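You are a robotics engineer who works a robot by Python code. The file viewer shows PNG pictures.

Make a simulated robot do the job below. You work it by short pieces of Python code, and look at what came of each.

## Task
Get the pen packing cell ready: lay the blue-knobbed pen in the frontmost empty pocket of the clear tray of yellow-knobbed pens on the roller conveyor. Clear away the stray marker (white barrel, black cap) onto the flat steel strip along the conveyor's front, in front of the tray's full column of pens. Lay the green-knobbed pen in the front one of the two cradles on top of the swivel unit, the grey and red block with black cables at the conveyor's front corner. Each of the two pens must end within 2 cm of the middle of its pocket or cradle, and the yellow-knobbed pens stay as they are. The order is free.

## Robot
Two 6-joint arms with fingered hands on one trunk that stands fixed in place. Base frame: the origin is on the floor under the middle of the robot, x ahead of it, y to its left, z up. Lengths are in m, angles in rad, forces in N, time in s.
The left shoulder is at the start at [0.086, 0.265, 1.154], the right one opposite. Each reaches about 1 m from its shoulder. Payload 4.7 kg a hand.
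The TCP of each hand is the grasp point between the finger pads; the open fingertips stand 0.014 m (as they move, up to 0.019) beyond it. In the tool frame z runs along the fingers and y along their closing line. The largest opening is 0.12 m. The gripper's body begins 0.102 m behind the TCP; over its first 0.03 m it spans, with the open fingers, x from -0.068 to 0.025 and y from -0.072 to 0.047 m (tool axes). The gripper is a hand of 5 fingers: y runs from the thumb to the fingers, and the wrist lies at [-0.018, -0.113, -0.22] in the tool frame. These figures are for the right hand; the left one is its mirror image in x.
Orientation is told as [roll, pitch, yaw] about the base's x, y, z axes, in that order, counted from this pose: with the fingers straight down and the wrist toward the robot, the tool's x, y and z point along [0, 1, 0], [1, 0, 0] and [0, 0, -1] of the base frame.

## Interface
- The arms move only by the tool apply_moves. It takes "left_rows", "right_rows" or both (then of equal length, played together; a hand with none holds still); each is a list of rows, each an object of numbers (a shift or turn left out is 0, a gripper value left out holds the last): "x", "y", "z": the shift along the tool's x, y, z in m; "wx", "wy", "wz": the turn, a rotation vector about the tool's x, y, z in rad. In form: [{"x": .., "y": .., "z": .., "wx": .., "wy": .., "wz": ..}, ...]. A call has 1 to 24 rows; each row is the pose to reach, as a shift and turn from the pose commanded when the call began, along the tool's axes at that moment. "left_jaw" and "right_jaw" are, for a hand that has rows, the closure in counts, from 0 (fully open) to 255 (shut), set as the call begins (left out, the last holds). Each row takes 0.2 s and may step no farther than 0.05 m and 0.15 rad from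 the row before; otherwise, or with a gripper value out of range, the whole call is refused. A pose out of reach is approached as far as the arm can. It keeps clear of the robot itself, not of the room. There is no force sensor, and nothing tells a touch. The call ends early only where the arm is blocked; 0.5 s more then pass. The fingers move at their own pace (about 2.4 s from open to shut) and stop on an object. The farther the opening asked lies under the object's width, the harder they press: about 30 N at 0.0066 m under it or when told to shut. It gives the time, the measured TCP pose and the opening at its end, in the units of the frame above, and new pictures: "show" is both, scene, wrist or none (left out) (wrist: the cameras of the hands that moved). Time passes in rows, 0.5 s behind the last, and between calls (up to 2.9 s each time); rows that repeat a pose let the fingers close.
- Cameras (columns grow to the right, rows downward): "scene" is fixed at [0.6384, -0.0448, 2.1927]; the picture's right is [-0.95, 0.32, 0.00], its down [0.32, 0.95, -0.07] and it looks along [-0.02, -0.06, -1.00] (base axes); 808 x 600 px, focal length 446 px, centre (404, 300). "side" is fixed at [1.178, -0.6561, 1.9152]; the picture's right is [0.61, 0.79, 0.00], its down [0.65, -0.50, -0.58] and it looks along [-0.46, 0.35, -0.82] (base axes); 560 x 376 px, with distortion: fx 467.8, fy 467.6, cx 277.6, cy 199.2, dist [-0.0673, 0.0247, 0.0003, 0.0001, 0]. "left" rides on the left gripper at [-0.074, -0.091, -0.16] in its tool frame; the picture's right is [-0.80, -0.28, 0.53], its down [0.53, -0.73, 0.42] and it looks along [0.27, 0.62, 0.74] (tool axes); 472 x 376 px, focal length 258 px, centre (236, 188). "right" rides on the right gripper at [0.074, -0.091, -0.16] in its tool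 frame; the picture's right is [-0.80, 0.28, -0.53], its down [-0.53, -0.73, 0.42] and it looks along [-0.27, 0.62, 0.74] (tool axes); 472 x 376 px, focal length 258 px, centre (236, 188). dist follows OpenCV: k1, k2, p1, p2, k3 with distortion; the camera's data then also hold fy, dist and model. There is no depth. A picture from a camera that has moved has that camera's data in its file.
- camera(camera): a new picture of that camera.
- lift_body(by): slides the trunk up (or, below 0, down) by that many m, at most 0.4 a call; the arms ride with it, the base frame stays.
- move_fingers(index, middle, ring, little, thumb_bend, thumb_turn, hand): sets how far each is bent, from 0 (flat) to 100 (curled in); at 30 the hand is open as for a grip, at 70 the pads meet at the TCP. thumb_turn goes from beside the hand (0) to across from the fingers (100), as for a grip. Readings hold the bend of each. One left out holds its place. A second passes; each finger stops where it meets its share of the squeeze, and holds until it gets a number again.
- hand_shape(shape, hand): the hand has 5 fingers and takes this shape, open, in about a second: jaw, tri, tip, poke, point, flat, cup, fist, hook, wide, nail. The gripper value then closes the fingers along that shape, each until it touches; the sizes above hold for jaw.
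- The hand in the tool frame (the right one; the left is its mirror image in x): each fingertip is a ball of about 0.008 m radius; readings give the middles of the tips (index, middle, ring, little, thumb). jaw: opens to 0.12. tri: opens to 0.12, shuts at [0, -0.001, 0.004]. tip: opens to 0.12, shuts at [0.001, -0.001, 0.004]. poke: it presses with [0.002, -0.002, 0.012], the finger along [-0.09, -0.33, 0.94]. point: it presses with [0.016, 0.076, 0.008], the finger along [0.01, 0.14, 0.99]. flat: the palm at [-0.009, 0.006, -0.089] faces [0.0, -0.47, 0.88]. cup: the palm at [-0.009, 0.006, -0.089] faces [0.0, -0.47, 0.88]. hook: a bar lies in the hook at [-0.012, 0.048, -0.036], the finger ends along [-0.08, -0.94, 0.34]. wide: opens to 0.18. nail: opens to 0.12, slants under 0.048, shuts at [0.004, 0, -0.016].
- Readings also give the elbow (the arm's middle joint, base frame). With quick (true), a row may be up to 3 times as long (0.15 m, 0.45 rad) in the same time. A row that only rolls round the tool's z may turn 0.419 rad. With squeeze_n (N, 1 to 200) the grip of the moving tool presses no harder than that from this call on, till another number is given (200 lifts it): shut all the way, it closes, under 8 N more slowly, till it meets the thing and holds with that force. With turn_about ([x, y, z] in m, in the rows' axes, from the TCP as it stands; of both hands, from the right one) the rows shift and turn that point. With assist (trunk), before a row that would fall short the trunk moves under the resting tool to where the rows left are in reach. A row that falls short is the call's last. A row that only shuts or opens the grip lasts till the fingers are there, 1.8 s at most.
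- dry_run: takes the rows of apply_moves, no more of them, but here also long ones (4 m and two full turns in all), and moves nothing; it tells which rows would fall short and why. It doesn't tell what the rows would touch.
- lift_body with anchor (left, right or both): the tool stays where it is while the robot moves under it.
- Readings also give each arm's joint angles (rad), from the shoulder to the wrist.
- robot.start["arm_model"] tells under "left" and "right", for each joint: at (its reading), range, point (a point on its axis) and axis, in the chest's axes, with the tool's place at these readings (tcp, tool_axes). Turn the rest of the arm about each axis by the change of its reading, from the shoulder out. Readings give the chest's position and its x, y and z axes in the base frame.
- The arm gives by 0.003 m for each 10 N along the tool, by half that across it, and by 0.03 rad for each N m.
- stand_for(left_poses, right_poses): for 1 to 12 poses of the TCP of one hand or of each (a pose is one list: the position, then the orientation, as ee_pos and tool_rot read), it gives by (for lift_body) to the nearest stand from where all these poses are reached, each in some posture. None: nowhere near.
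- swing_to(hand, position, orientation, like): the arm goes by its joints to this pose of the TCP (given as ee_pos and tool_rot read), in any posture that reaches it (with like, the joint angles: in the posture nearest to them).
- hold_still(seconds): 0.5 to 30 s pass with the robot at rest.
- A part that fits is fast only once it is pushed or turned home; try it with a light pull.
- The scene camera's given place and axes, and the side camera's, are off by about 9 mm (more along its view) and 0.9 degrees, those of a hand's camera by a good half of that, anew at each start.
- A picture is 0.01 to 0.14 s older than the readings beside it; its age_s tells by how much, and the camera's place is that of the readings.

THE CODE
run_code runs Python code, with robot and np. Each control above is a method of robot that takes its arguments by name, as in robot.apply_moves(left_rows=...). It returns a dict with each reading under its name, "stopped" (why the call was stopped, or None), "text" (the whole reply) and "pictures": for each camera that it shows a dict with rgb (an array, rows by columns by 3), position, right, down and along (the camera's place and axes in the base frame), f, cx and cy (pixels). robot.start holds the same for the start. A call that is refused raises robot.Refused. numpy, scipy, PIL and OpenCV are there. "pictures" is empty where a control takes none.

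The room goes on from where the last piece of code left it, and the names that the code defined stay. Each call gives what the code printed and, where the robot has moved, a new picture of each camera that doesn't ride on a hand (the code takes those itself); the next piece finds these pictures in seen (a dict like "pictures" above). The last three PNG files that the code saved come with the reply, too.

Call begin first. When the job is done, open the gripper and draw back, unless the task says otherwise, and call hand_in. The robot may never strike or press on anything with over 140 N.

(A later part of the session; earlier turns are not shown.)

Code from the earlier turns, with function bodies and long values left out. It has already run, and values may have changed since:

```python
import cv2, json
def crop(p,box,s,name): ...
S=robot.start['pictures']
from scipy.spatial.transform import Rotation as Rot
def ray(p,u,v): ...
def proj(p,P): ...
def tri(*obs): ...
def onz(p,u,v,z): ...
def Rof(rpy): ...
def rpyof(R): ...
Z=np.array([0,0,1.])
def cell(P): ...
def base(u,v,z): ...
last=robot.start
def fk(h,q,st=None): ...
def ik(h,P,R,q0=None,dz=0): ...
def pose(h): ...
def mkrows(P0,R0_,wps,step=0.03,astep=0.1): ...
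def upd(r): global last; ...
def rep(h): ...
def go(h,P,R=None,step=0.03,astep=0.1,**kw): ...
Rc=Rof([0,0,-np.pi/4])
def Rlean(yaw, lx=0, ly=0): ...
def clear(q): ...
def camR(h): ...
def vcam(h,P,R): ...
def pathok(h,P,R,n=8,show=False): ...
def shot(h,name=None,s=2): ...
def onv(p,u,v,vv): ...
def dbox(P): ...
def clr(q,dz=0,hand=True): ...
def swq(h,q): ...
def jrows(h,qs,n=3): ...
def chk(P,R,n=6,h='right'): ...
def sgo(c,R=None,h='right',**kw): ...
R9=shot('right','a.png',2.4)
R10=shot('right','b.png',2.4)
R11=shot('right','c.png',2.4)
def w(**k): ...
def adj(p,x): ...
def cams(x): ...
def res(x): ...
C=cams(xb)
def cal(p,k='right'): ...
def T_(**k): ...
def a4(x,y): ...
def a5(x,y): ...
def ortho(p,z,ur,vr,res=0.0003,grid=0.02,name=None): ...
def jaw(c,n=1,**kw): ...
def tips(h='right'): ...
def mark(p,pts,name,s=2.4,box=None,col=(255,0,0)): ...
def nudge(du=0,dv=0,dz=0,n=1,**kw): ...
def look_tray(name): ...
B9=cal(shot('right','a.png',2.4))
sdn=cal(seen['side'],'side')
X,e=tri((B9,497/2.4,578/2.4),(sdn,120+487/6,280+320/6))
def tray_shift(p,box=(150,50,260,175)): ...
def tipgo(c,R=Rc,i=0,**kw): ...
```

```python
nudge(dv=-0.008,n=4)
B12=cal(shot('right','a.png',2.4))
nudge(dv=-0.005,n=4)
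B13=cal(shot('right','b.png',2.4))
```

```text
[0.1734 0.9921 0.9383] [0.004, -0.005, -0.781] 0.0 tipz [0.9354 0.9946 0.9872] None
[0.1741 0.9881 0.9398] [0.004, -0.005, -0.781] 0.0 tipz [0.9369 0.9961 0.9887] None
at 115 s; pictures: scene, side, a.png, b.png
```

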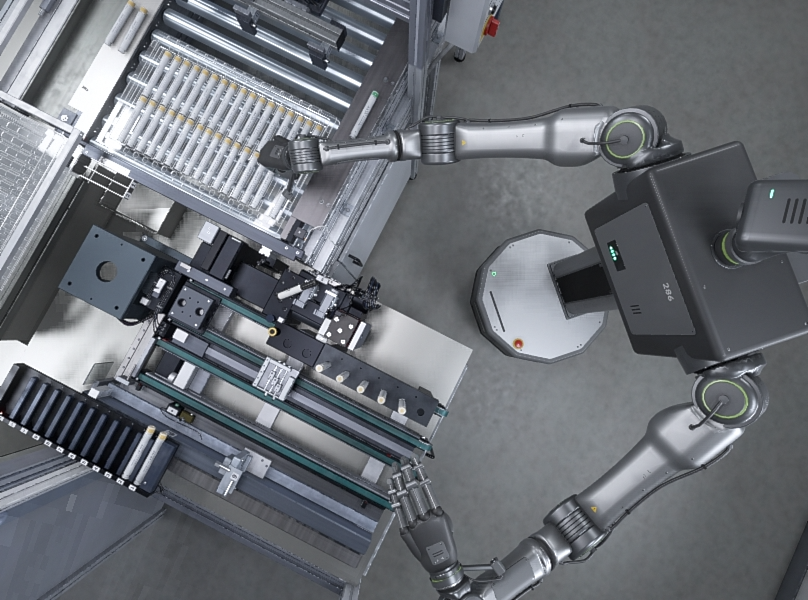

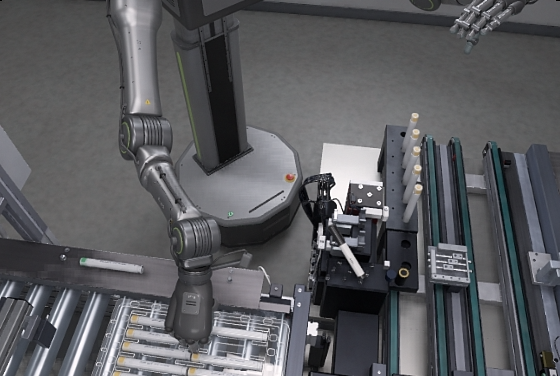

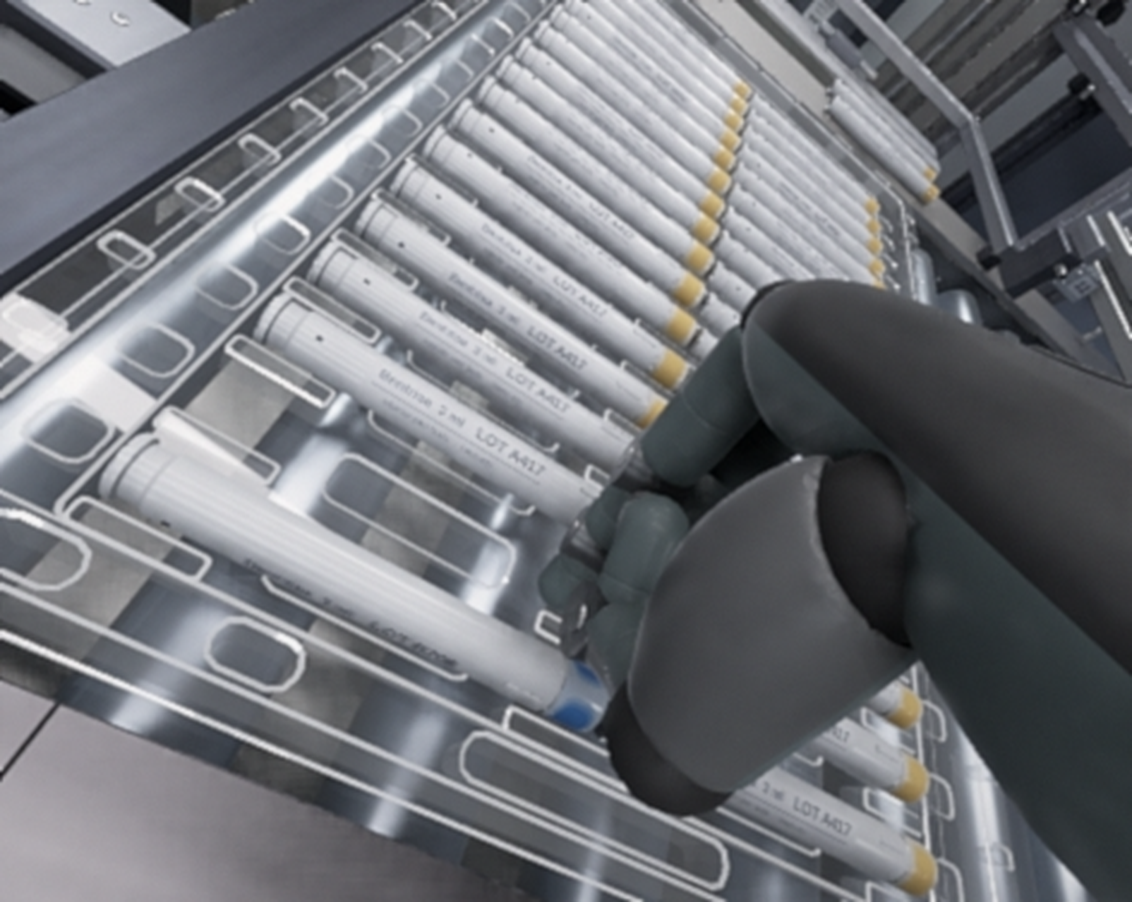

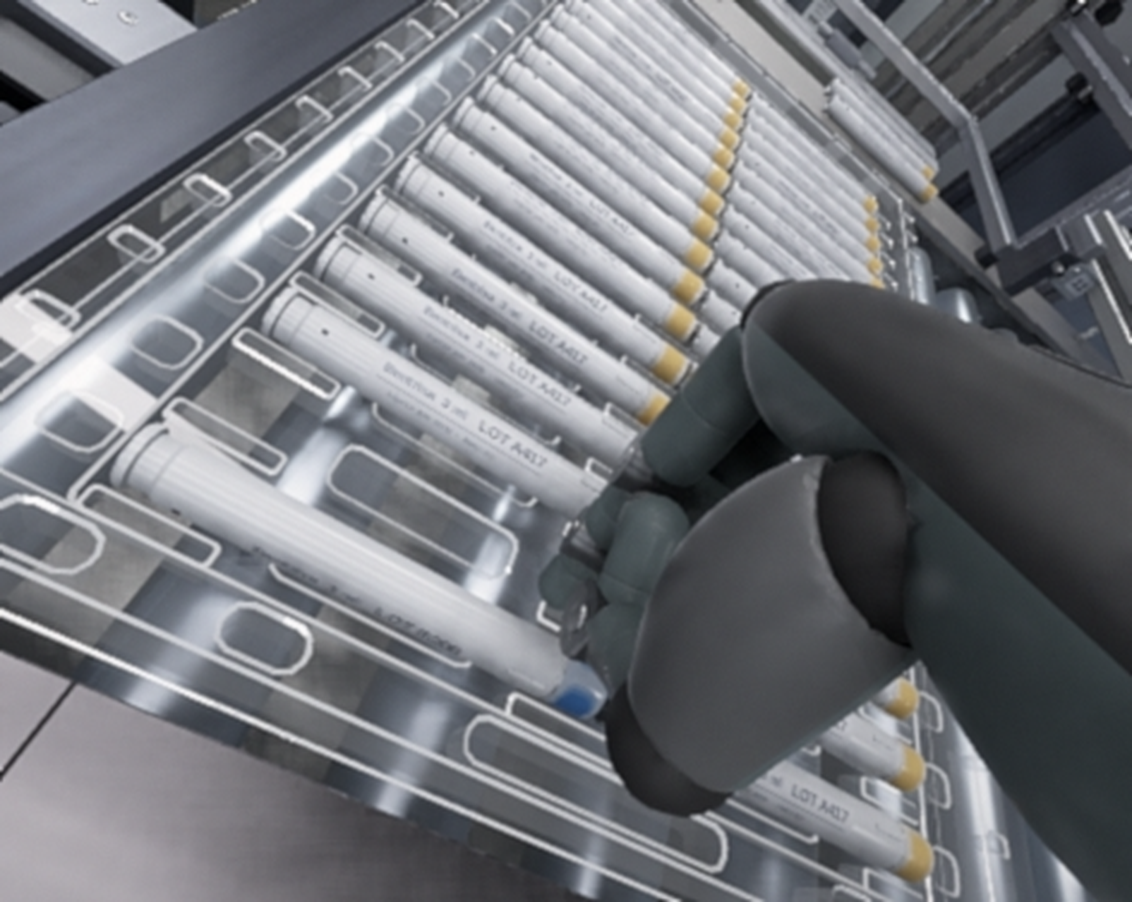

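```python
t=tips()[0];print(t)
nudge(du=0.167-t[0],dv=0.9965-t[1],n=3);print(tips()[0])
for i in range(4): nudge(dz=-0.002);print(tips()[0])
def look2(name):
    B=cal(shot('right'));ortho(B,0.922,(0.15,0.35),(0.91,1.06),res=0.0002,grid=0.01,name=name);return B
B14=look2('a.png')
```

```text
[0.1768 0.988  0.9369]
[0.1643 0.9954 0.9385] [0.004, -0.003, -0.781] 0.0 tipz [0.9356 0.9948 0.9874] None
[0.167  0.9953 0.9356]
[0.1638 0.996  0.9355] [0.004, -0.003, -0.781] 0.0 tipz [0.9326 0.9918 0.9844] None
[0.1665 0.9959 0.9326]
[0.1633 0.9956 0.9352] [0.004, -0.003, -0.781] 0.0 tipz [0.9323 0.9915 0.9841] None
[0.1661 0.9955 0.9323]
[0.1644 0.996  0.9317] [0.004, -0.003, -0.781] 0.0 tipz [0.9288 0.988  0.9806] None
[0.1671 0.9959 0.9288]
[0.1633 0.9953 0.932 ] [0.004, -0.003, -0.781] 0.0 tipz [0.9291 0.9883 0.9809] None
[0.166  0.9951 0.9291]
at 118 s; pictures: scene, side, a.png
```

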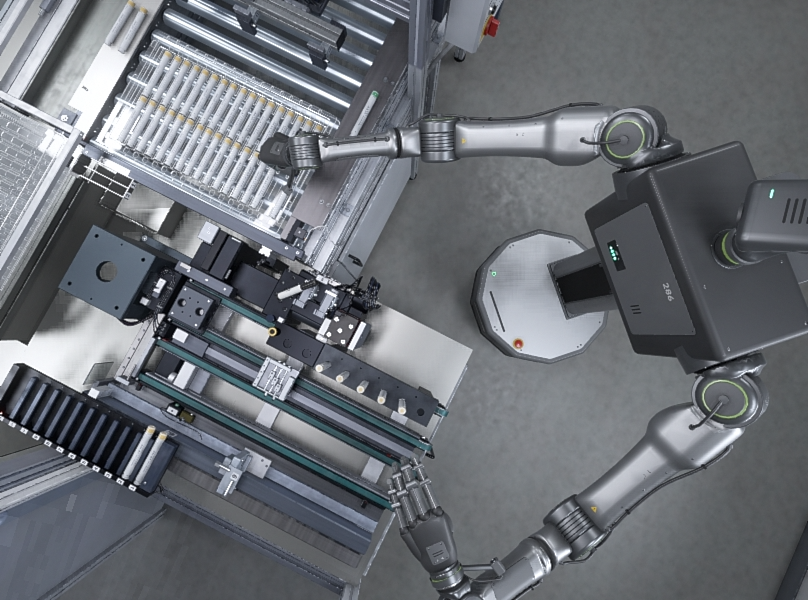

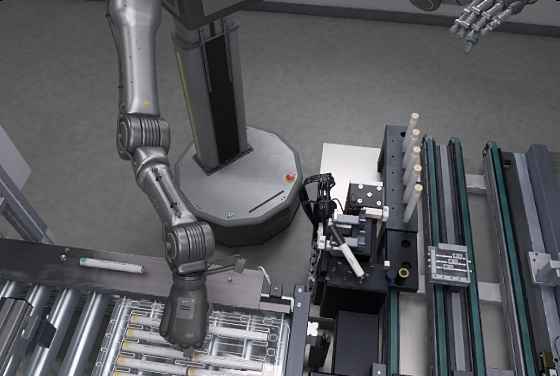

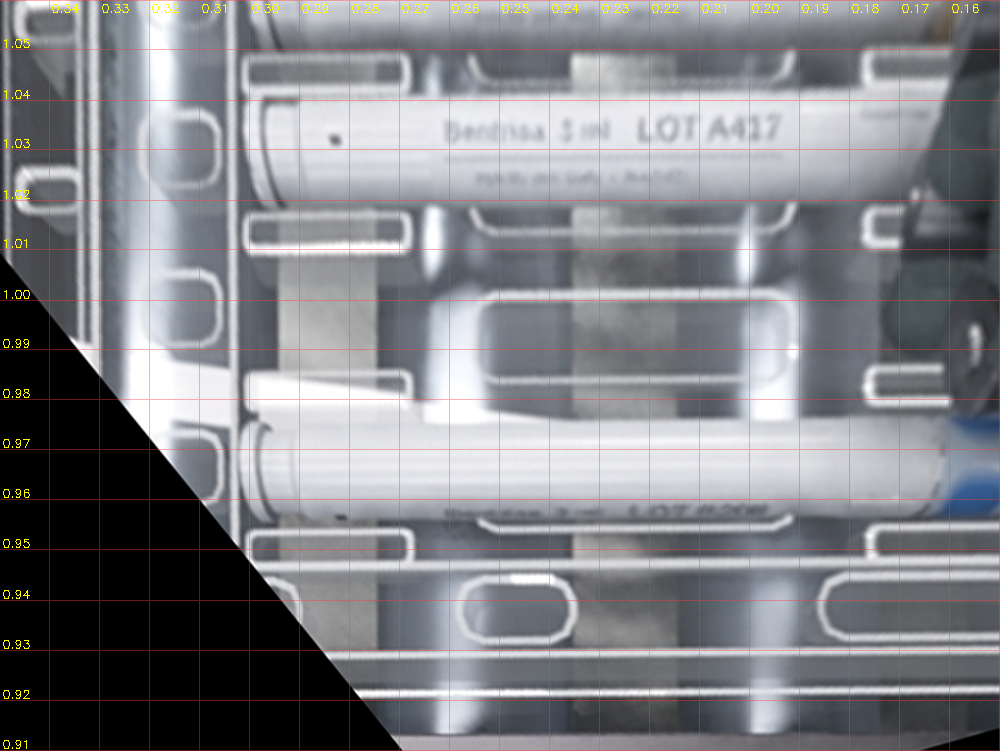

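```python
nudge(dz=-0.0015)
nudge(dv=0.006,n=3);print(tips()[0])
nudge(dv=0.005,n=5);print(tips()[0],last['right_bend'])
B15=look2('a.png')
print(tray_shift(robot.camera(camera='scene')['pictures']['scene']))
```

```text
[0.1645 0.9953 0.9294] [0.004, -0.003, -0.781] 0.0 tipz [0.9265 0.9857 0.9783] None
[0.1633 1.0008 0.9287] [0.004, -0.003, -0.781] 0.0 tipz [0.9256 0.985  0.9786] None
[0.1659 1.0005 0.9256]
[0.1648 1.0074 0.9291] [0.004, -0.005, -0.781] 0.0 tipz [0.925  0.9854 0.979 ] None
[0.1685 1.008  0.925 ] [71.0, 93.0, 95.0, 96.0, 100.0, 100.0]
[[ 0.0015  0.0011]
 [ 0.0018 -0.0027]
 [ 0.0007 -0.0025]
 [ 0.0006 -0.0034]
 [-0.0002 -0.0016]
 [-0.0003  0.0003]]
at 122 s; pictures: scene, side, a.png
```

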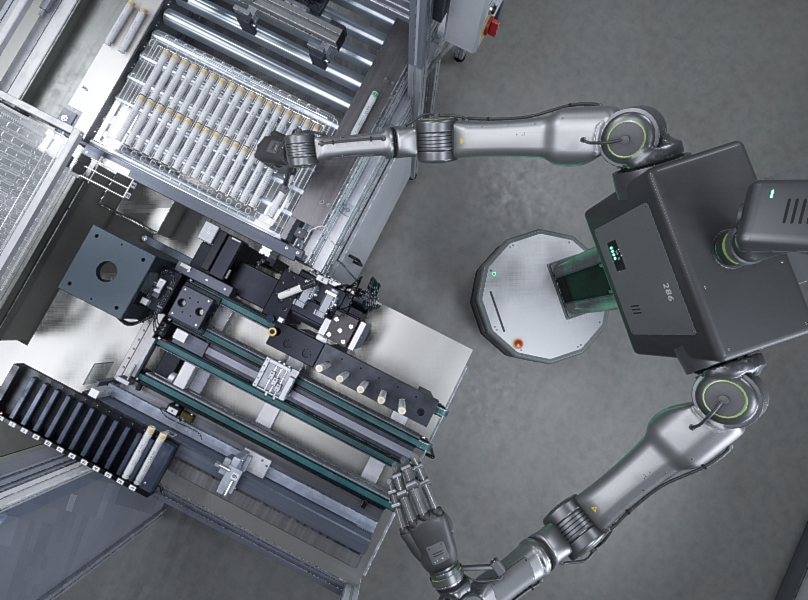

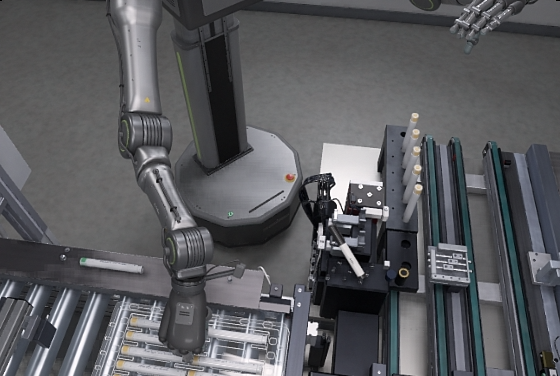

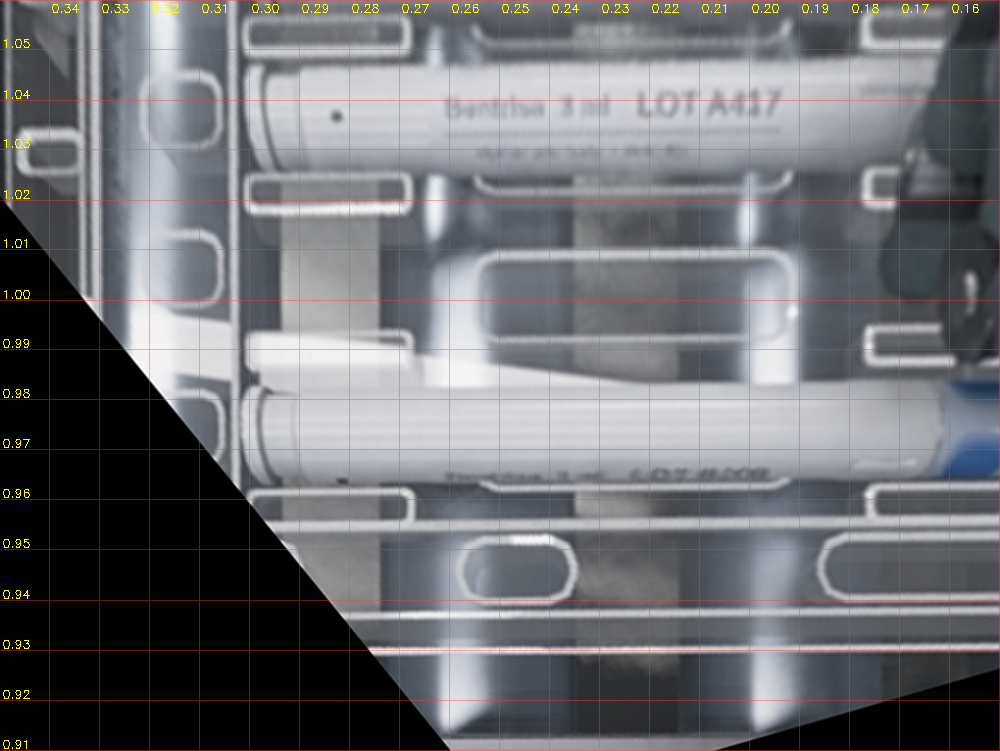

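```python
nudge(dv=0.002,n=3)
nudge(dv=-0.004,n=2)
nudge(dz=0.04,n=5)
sgo((0.12,0.90,1.05),Rc,step=0.02)
r=upd(robot.hand_shape(shape='tri',hand='right'))
B16=cal(shot('right','a.png',2.4))
ortho(B16,0.922,(0.0,0.35),(0.90,1.08),res=0.0003,name='b.png')
print(tray_shift(robot.camera(camera='scene')['pictures']['scene']))
```

```text
[0.1642 1.0078 0.9286] [0.004, -0.003, -0.781] 0.0 tipz [0.9244 0.9849 0.9785] None
[0.1631 1.0047 0.9294] [0.004, -0.005, -0.781] 0.0 tipz [0.9239 0.9857 0.9793] None
[0.1638 1.0042 0.9688] [0.004, -0.003, -0.781] 0.0 tipz [0.9649 1.0251 1.0187] None
right t 127.6 pos [0.7232, -0.5527, 1.0496] cell [0.1206 0.9022 1.0496] rot [-0.001, -0.004, -0.79] w 0.0 elbow [0.3436, -0.518, 1.1095] q [0.639, 0.719, 0.0, 1.559, 0.239, -1.742, 0.785] stopped None
[[ 0.0012  0.003 ]
 [ 0.0015  0.0012]
 [ 0.0006  0.0008]
 [ 0.0004  0.0012]
 [-0.0001  0.0012]
 [ 0.      0.0001]]
at 129 s; pictures: scene, side, a.png, b.png
```

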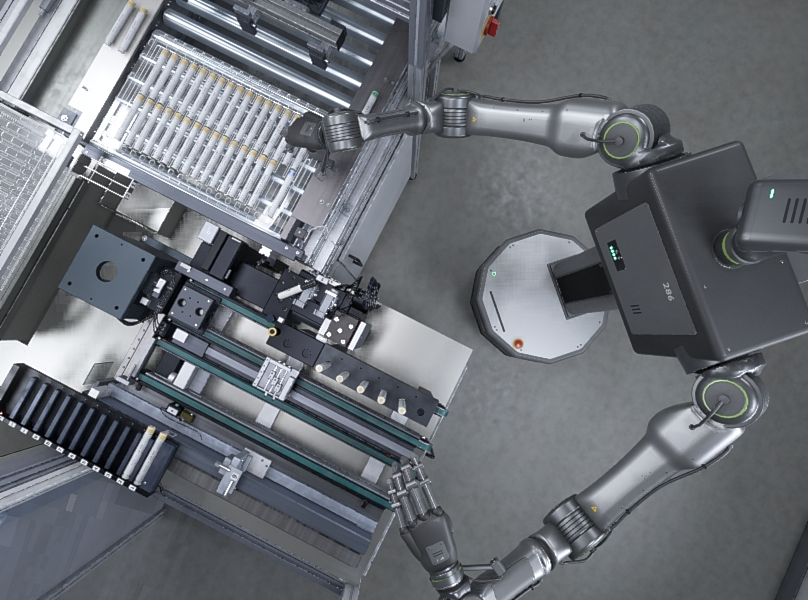

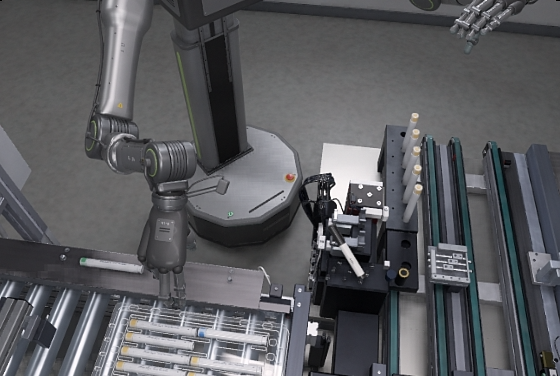

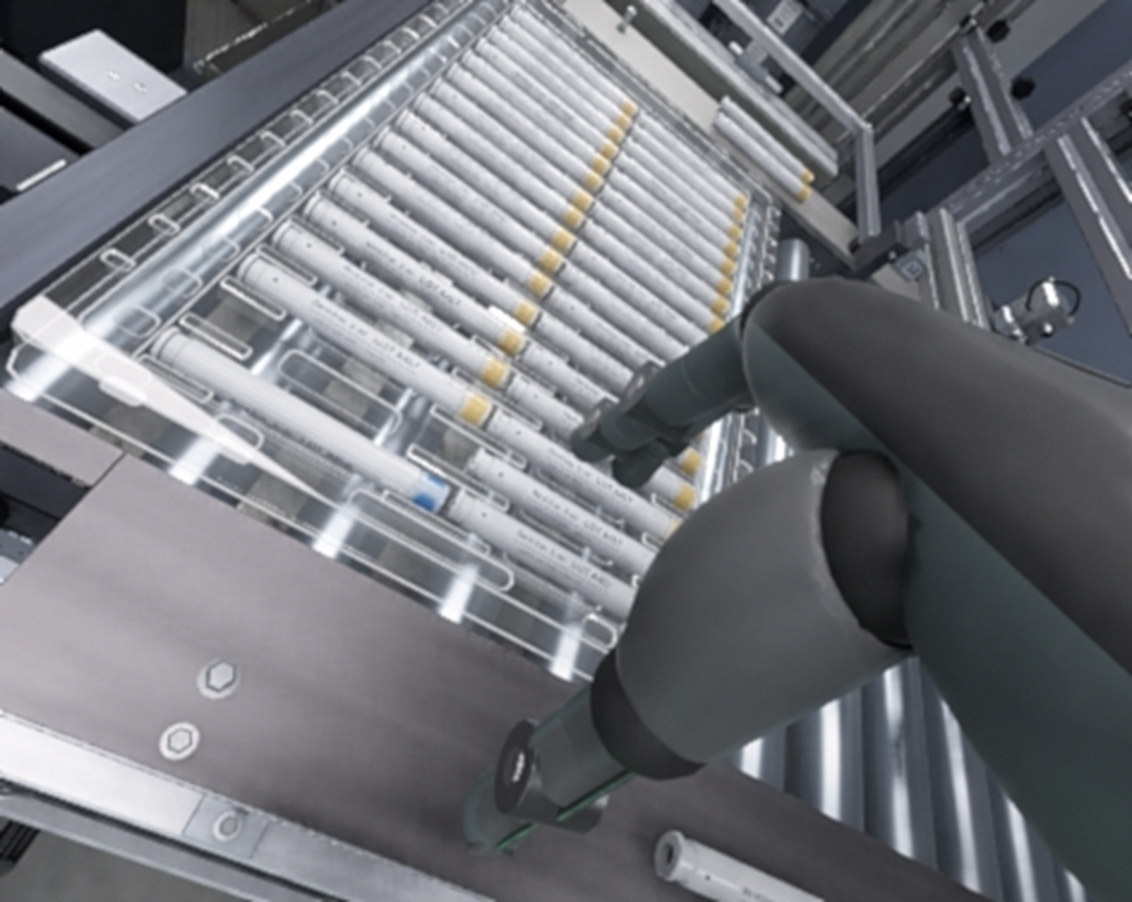

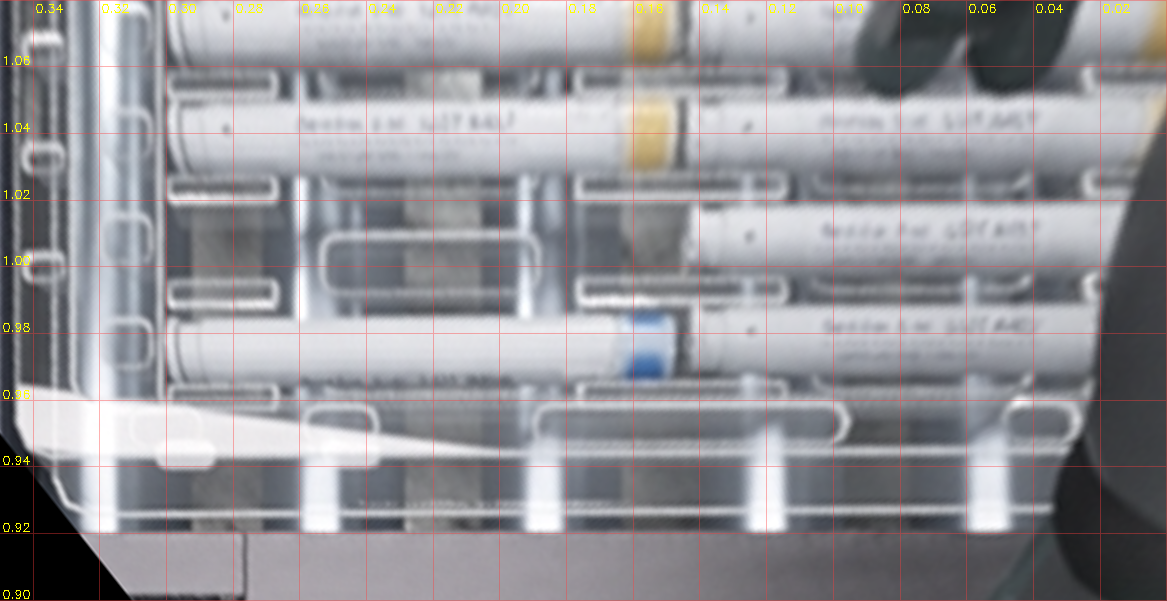

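```python
mb,e=T_(R4=a4(603,348),R5=a5(554,342),**w(R6=(421.5,483.5),R7=(188.5,456),R10=(183.5,430),R11=(386.5,746.5)));print('boundary',mb,e)
mc,e=T_(**w(R7=(213,529),R10=(199,534),R9=(211,381),R6=(473,559)));print('cap end',mc,e)
mw,e=T_(R4=a4(455,140),**w(R6=(358,385),R7=(160,360),R10=(163,293),R11=(243,692),R9=(318,292)));print('white end',mw,e)
ax=(mw-mc)/np.linalg.norm(mw-mc);print('axis',ax,base(*ax),'len',np.linalg.norm(mw-mc),'slope',np.degrees(np.arcsin(ax[2])),'off',np.linalg.norm(np.cross(mb-mc,ax)),(mb-mc)@ax)
print('dia cap',51/2.4/257.8*((base(*mb)-C['R10']['position'])@C['R10']['along']))
crop(R10,(20,100,140,250),6,'a.png');crop(R11,(70,250,240,376),6,'b.png');crop(R9,(40,80,180,210),6,'c.png')
```

```text
boundary [0.4384 0.7712 1.0186] [0.0002, 0.0006, 0.0006, 0.0002, 0.0005, 0.0002]
cap end [0.4091 0.7403 1.0405] [0.0002, 0.0004, 0.0004, 0.0002]
white end [0.4873 0.8229 0.9822] [0.0012, 0.0001, 0.0017, 0.0005, 0.0022, 0.0009]
axis [ 0.6117  0.6461 -0.4565] [ 0.8894 -0.0243 -0.4565] len 0.12778874546712504 slope -27.159019218600545 off 4.4039422883108484e-05 0.04790369593997636
dia cap 0.020214010272783817
at 129 s; pictures: a.png, b.png, c.png
```

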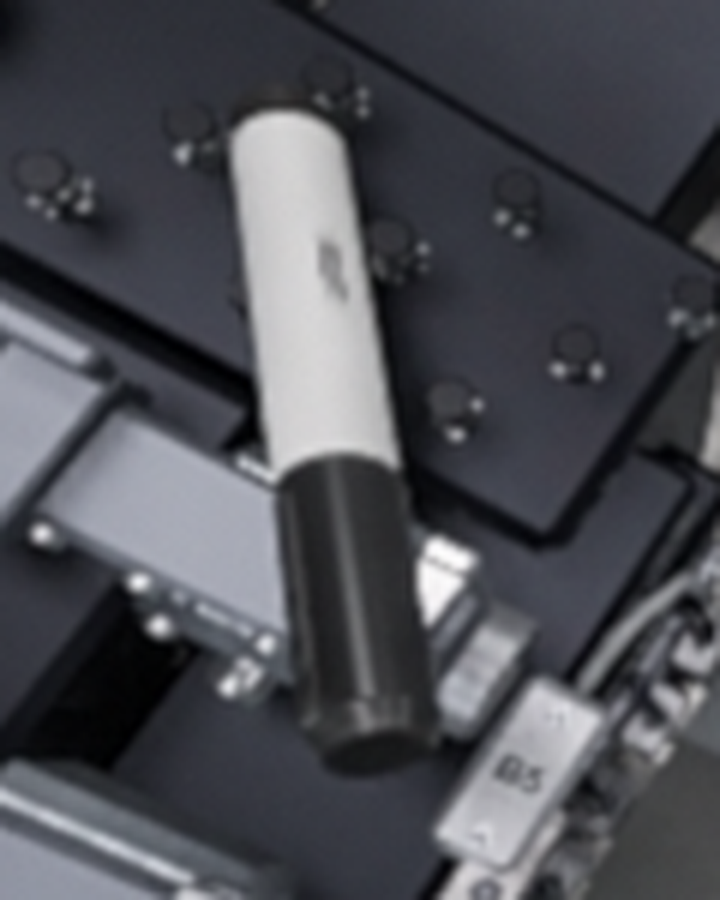

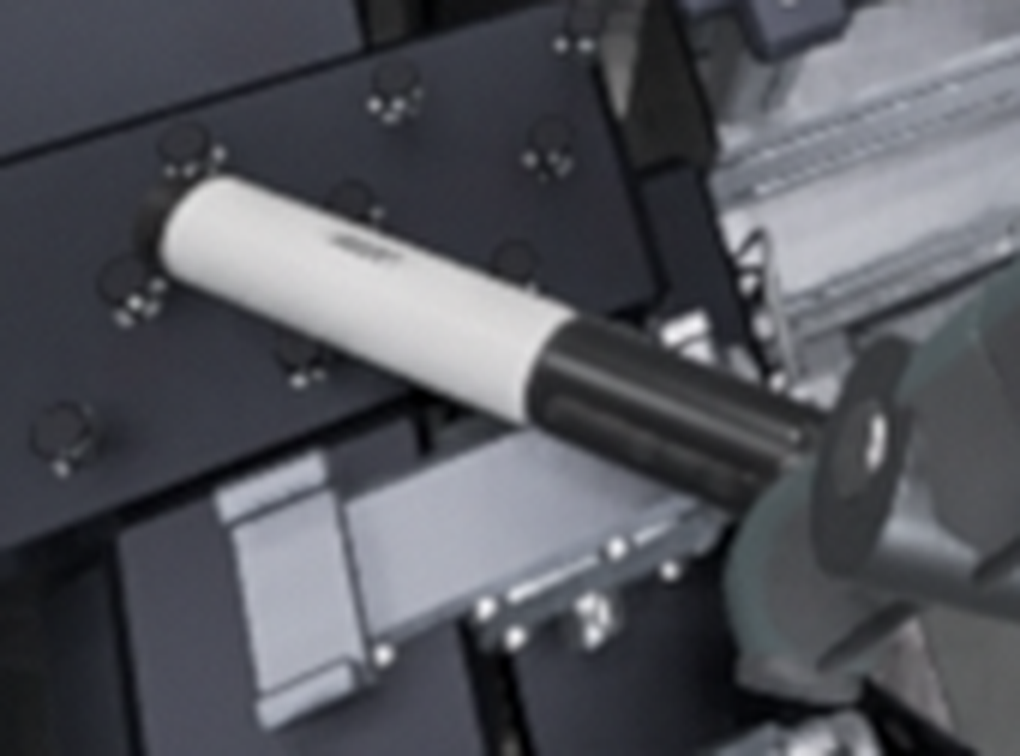

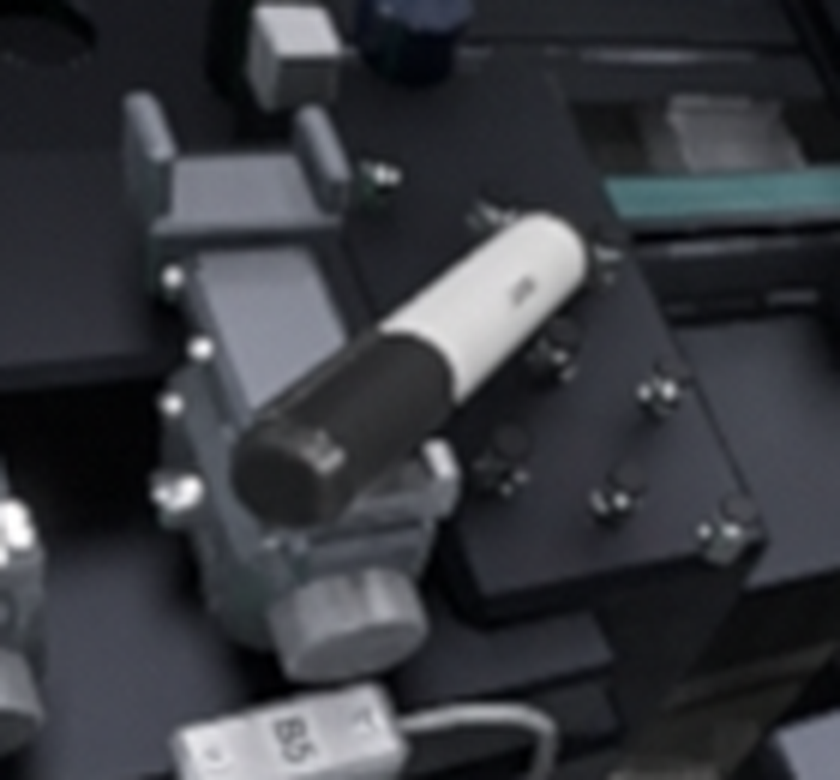

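```python
EST={}
def cpose(h='right'):
    P,R=pose(h)
    if h in EST:
        Pe,Re=EST[h]
        if np.linalg.norm(P-Pe)<0.008 and np.linalg.norm(Rot.from_matrix(Re.T@R).as_rotvec())<0.03: return Pe,Re
    return P,R
def go(h,P,R=None,step=0.03,astep=0.1,blend=0.3,**kw):
    P=np.array(P,float);P0,Ra=cpose(h);Rt=Ra if R is None else R
    rows=mkrows(P0,Ra,[(P,Rt)],step,astep);assert len(rows)<=24,len(rows)
    r=upd(robot.apply_moves(**{h+'_rows':rows},**kw))
    Pm,Rm=pose(h)
    EST[h]=(P+blend*(Pm-P),Rt@Rot.from_rotvec(blend*Rot.from_matrix(Rt.T@Rm).as_rotvec()).as_matrix())
    if r['stopped']: print('STOP',r['stopped']);EST.pop(h)
    rep(h);return r
def nudge(du=0,dv=0,dz=0,n=1,**kw):
    P,R=cpose('right');d=R.T@base(du,dv,dz)
    rows=[dict(x=float(d[0]*(i+1)/n),y=float(d[1]*(i+1)/n),z=float(d[2]*(i+1)/n)) for i in range(n)]
    r=upd(robot.apply_moves(right_rows=rows,**kw));EST['right']=(P+base(du,dv,dz),R)
    print('cmd',cell(EST['right'][0]),'is',cell(last['right_ee_pos']),last['right_tool_rot'],last['right_gripper_width'],'tipz',tips()[[0,1,4],2],last['stopped']);return r
hb=base(*ax);myaw=np.arctan2(hb[1],hb[0])-np.pi/2;print(myaw)
A=mc+0.018*ax;print(A)
Rm=Rlean(myaw,0,0)
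for dz in(-0.08,-0.04,0,0.04):
  for ly in(0,0.08):
    for up in(0.008,0.09):
        q,e,pts=ik('right',base(*A)+up*Z,Rlean(myaw,0,ly),dz=dz);print(dz,ly,up,q.round(2),round(e,4))
for dz in(0,0.1):
    q,e,pts=ik('right',base(0.025,0.865,0.962),Rlean(-np.pi/4,0,0.47),dz=dz);print('place',q.round(2),round(e,4),pts[3],clr(q,dz,hand=False))
    q,e,pts=ik('right',base(0.025,0.865,1.02),Rlean(-np.pi/4,0,0.47),dz=dz);print('place up',q.round(2),round(e,4),pts[3],clr(q,dz,hand=False))
```

```text
-1.5981483374843455
[0.4201 0.7519 1.0323]
-0.08 0 0.008 [ 1.35  0.1   0.    0.59 -0.42 -2.01  1.62] 0.0059
-0.08 0 0.09 [ 1.54  0.14  0.    0.4  -0.38 -2.01  1.6 ] 0.0127
-0.08 0.08 0.008 [ 1.29  0.1   0.    0.72 -0.46 -2.01  1.63] 0.0113
-0.08 0.08 0.09 [ 1.49  0.14  0.    0.51 -0.41 -2.01  1.62] 0.0225
-0.04 0 0.008 [ 1.28  0.09  0.    0.65 -0.44 -1.99  1.63] 0.0
-0.04 0 0.09 [ 1.45  0.12  0.    0.49 -0.4  -2.01  1.61] 0.0112
-0.04 0.08 0.008 [ 1.21  0.08  0.    0.81 -0.48 -2.01  1.63] 0.0
-0.04 0.08 0.09 [ 1.4   0.12  0.    0.61 -0.43 -2.01  1.63] 0.0191
0 0 0.008 [ 1.24  0.07  0.    0.61 -0.43 -1.92  1.68] 0.0
0 0 0.09 [ 1.36  0.11  0.    0.59 -0.42 -2.01  1.62] 0.0062
0 0.08 0.008 [ 1.17  0.06  0.    0.78 -0.48 -1.94  1.68] 0.0
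0 0.08 0.09 [ 1.3   0.1   0.    0.72 -0.45 -2.01  1.63] 0.0118
0.04 0 0.008 [ 1.23  0.06  0.    0.52 -0.43 -1.84  1.73] 0.0
0.04 0 0.09 [ 1.28  0.09  0.    0.66 -0.44 -1.99  1.63] 0.0
0.04 0.08 0.008 [ 1.14  0.05  0.    0.72 -0.48 -1.87  1.72] 0.0
0.04 0.08 0.09 [ 1.21  0.08  0.    0.81 -0.48 -2.01  1.63] 0.0006
place [ 0.11  0.99  0.    1.73  0.68 -1.05  1.17] 0.0 [ 0.1438 -0.6228  1.1058] [0.0952 0.077  0.0703 0.1894 0.4751]
place up [ 0.14  1.1   0.    1.8   0.76 -1.11  1.24] 0.0 [ 0.1492 -0.6455  1.1477] [0.0848 0.0569 0.0471 0.2365 0.4965]
place [ 0.09  0.82  0.    1.56  0.59 -0.9   1.04] 0.0 [ 0.1401 -0.5782  1.1473] [0.1109 0.1111 0.1097 0.2    0.4751]
place up [ 0.1   0.92  0.    1.67  0.64 -0.99  1.12] 0.0 [ 0.1411 -0.6045  1.179 ] [0.1022 0.0908 0.0866 0.2523 0.4965]
at 129 s; pictures: none, as the robot has not moved
```

```python
jaw(180)
r=upd(robot.lift_body(by=0.055));rep('right');EST.clear()
sgo((0.30,0.80,1.11),Rlean(-1.1),astep=0.12)
sgo((A[0],A[1],1.10),Rm,astep=0.12)
sgo((A[0],A[1],1.07),Rm,step=0.01)
M1=cal(shot('right'))
mark(M1,list(tips()[[0,1,4]])+[mc+s_*ax for s_ in(0,0.018,0.048,0.09,0.128)],'a.png')
print(tips())
crop(robot.camera(camera='side')['pictures']['side'],(280,170,420,310),6,'c.png')
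```

```text
180 0.0362 [58.0, 59.0, 95.0, 96.0, 58.0, 100.0] [[0.0105, 0.0268, 0.005], [-0.0095, 0.0264, 0.0036], [-0.0299, -0.0083, -0.0665], [-0.0442, -0.0103, -0.0743], [-0.0001, -0.026, 0.003]]
right t 132.1 pos [0.7238, -0.5526, 1.1031] cell [0.1211 0.9026 1.1031] rot [-0.003, -0.002, -0.792] w 0.0364 elbow [0.3427, -0.5175, 1.161] q [0.641, 0.719, 0.0, 1.56, 0.241, -1.747, 0.785] stopped None
right t 134.8 pos [0.7745, -0.3527, 1.1109] cell [0.2983 0.7971 1.1109] rot [0.006, 0.001, -1.093] w 0.0364 elbow [0.4337, -0.3202, 1.1486] q [0.871, 0.26, 0.0, 1.433, -0.337, -1.986, 0.981] stopped None
right t 136.4 pos [0.8269, -0.2336, 1.1027] cell [0.4195 0.7499 1.1027] rot [0.002, -0.001, -1.597] w 0.0364 elbow [0.4912, -0.2054, 1.266] q [1.223, 0.073, 0.0, 0.688, -0.449, -1.972, 1.649] stopped None
right t 138.7 pos [0.8279, -0.2332, 1.0721] cell [0.4205 0.7503 1.0721] rot [0.001, 0.001, -1.596] w 0.0364 elbow [0.4925, -0.2065, 1.2612] q [1.21, 0.065, 0.0, 0.632, -0.442, -1.911, 1.686] stopped None
[[0.4083 0.7764 1.0671]
 [0.3948 0.7616 1.0685]
 [0.4061 0.7231 1.1363]
 [0.3984 0.7125 1.146 ]
 [0.4393 0.7323 1.0691]]
at 139 s; pictures: scene, side, a.png, c.png
```

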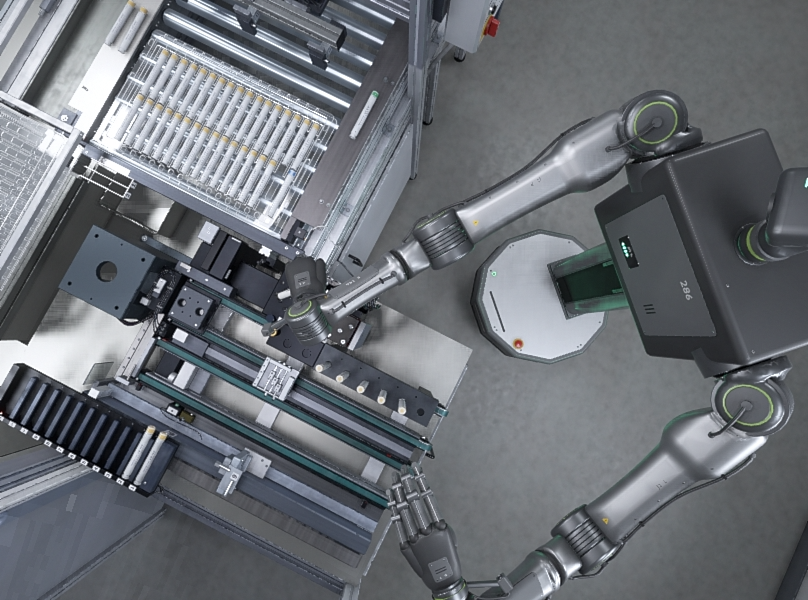

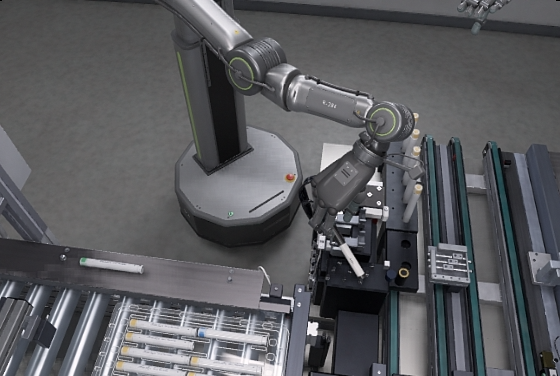

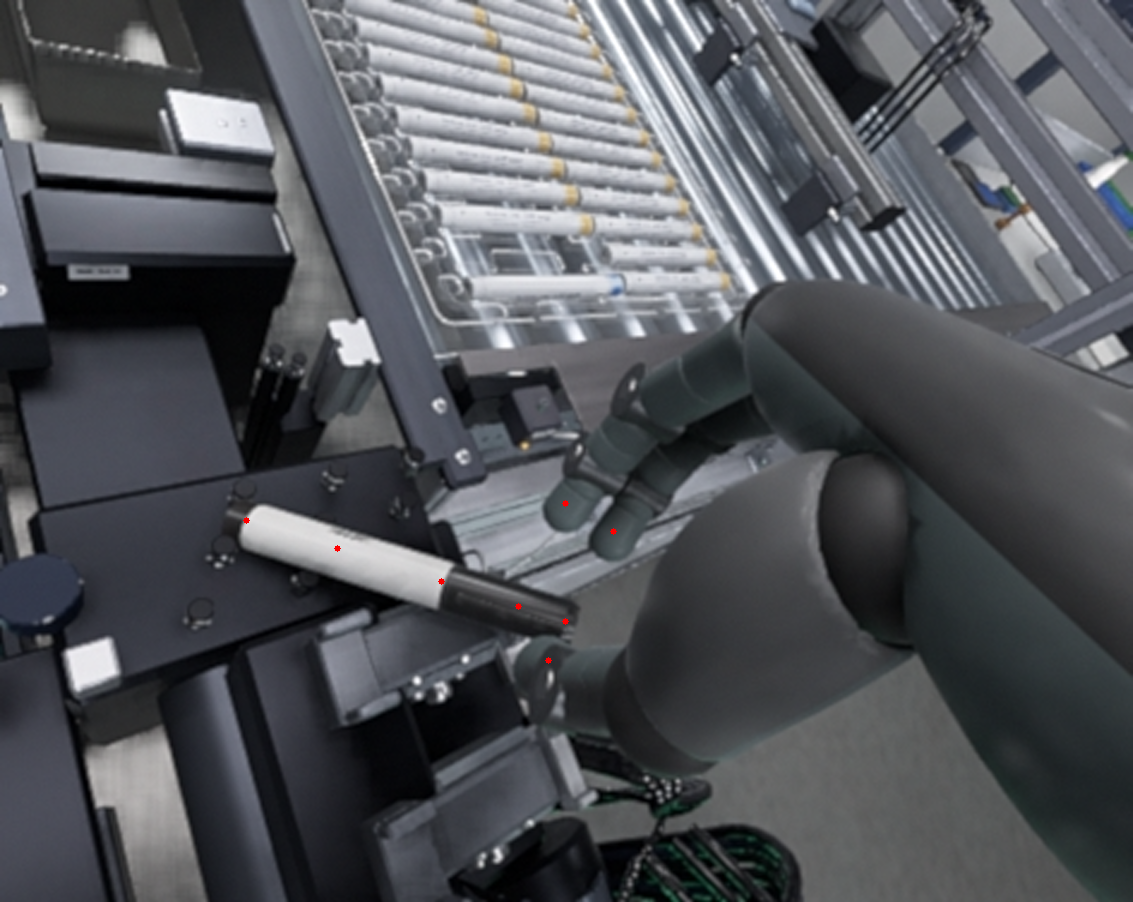

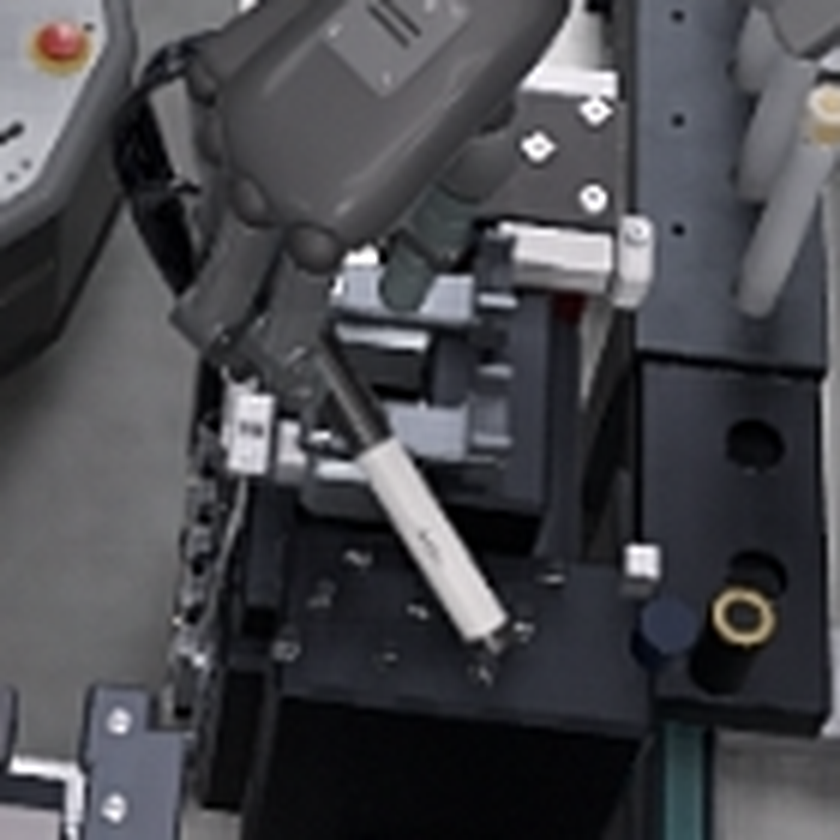

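```python
G=cell(base(A[0],A[1],0)+0.001*Rm[:,1])
sgo((G[0],G[1],1.052),Rm,step=0.006)
sgo((G[0],G[1],1.040),Rm,step=0.003)
print(tips())
M2=cal(shot('right'));mark(M2,list(tips()[[0,1,4]])+[mc+s_*ax for s_ in(0,0.018,0.048,0.09,0.128)],'a.png',s=5,box=(90,160,310,340))
```

```text
right t 140.0 pos [0.8279, -0.234, 1.0532] cell [0.42   0.7509 1.0532] rot [0.001, 0.001, -1.596] w 0.0364 elbow [0.4898, -0.2005, 1.2578] q [1.199, 0.059, 0.0, 0.6, -0.44, -1.873, 1.707] stopped None
right t 141.3 pos [0.8289, -0.2348, 1.0413] cell [0.4201 0.7521 1.0413] rot [0.001, 0.001, -1.596] w 0.0364 elbow [0.4899, -0.1989, 1.2548] q [1.199, 0.058, 0.0, 0.559, -0.435, -1.836, 1.728] stopped None
[[0.4079 0.7782 1.0363]
 [0.3944 0.7635 1.0377]
 [0.4057 0.7249 1.1055]
 [0.398  0.7143 1.1152]
 [0.4389 0.7342 1.0383]]
at 141 s; pictures: scene, side, a.png
```

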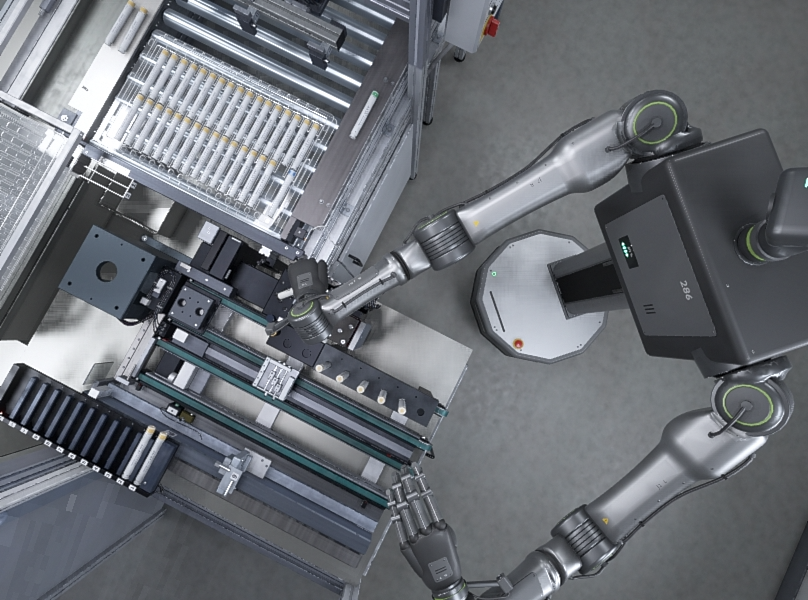

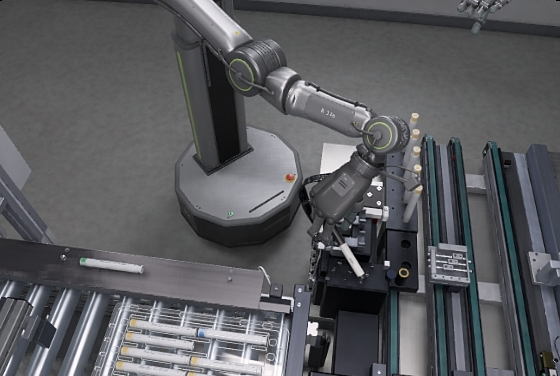

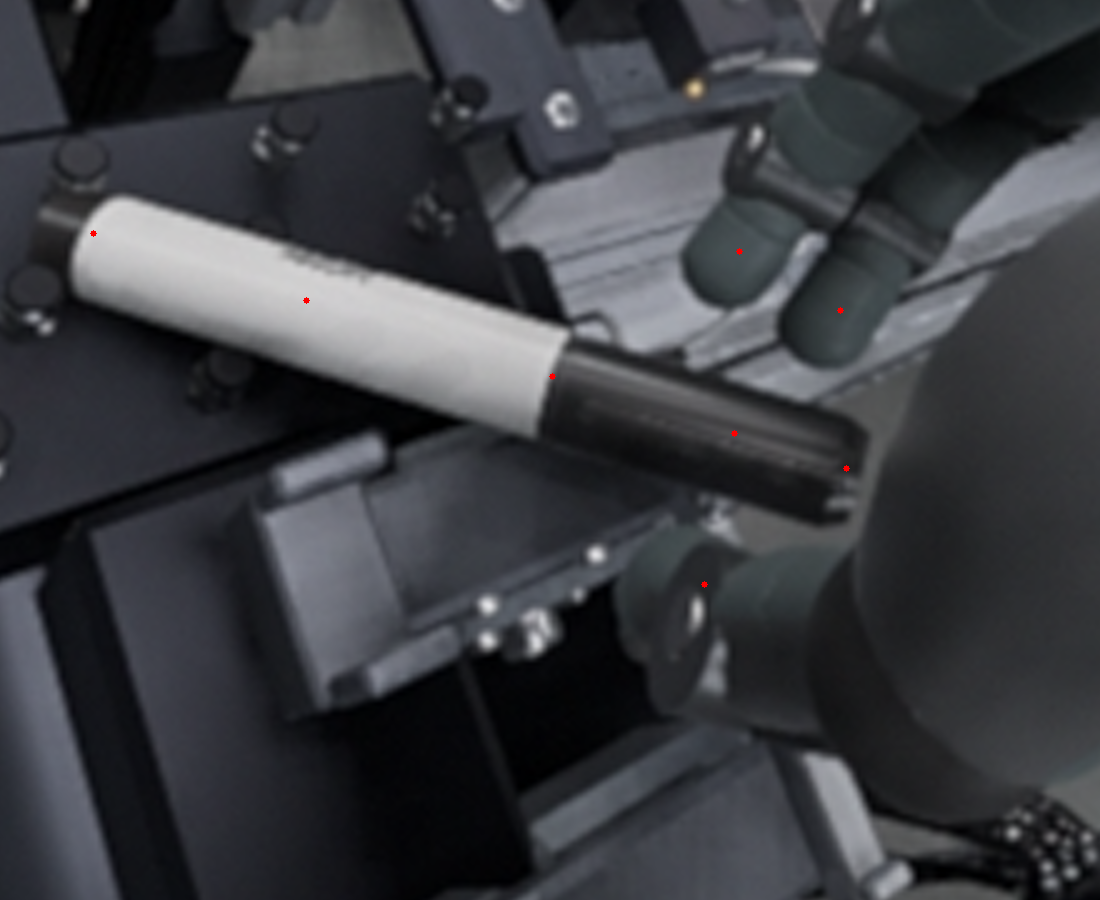

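```python
nudge(du=0.0014,dv=0.0014,dz=-0.002)
jaw(255,n=3,squeeze_n=7)
jaw(255,n=3)
print(tips())
M3=cal(shot('right'));mark(M3,list(tips()[[0,1,4]])+[mc+s_*ax for s_ in(0,0.018,0.048,0.09,0.128)],'a.png',s=5,box=(90,160,310,340))
```

```text
cmd [0.421  0.7539 1.0384] is [0.4219 0.7543 1.039 ] [0.001, 0.001, -1.596] 0.0364 tipz [1.034  1.0354 1.036 ] None
255 0.0139 [65.0, 66.0, 100.0, 100.0, 65.0, 100.0] [[0.0098, 0.0153, 0.0048], [-0.0102, 0.0148, 0.0052], [-0.03, -0.0073, -0.0765], [-0.0435, -0.0081, -0.0836], [0.0004, -0.0152, 0.0026]]
255 0.0128 [65.0, 66.0, 100.0, 100.0, 66.0, 100.0] [[0.0099, 0.0142, 0.0035], [-0.0102, 0.0148, 0.0052], [-0.0303, -0.0049, -0.0774], [-0.0441, -0.0066, -0.0842], [-0.0004, -0.0162, 0.004]]
[[0.4187 0.771  1.0352]
 [0.4044 0.7569 1.0335]
 [0.4047 0.7287 1.1161]
 [0.3964 0.7175 1.1229]
 [0.4336 0.7426 1.0347]]
at 145 s; pictures: scene, side, a.png
```

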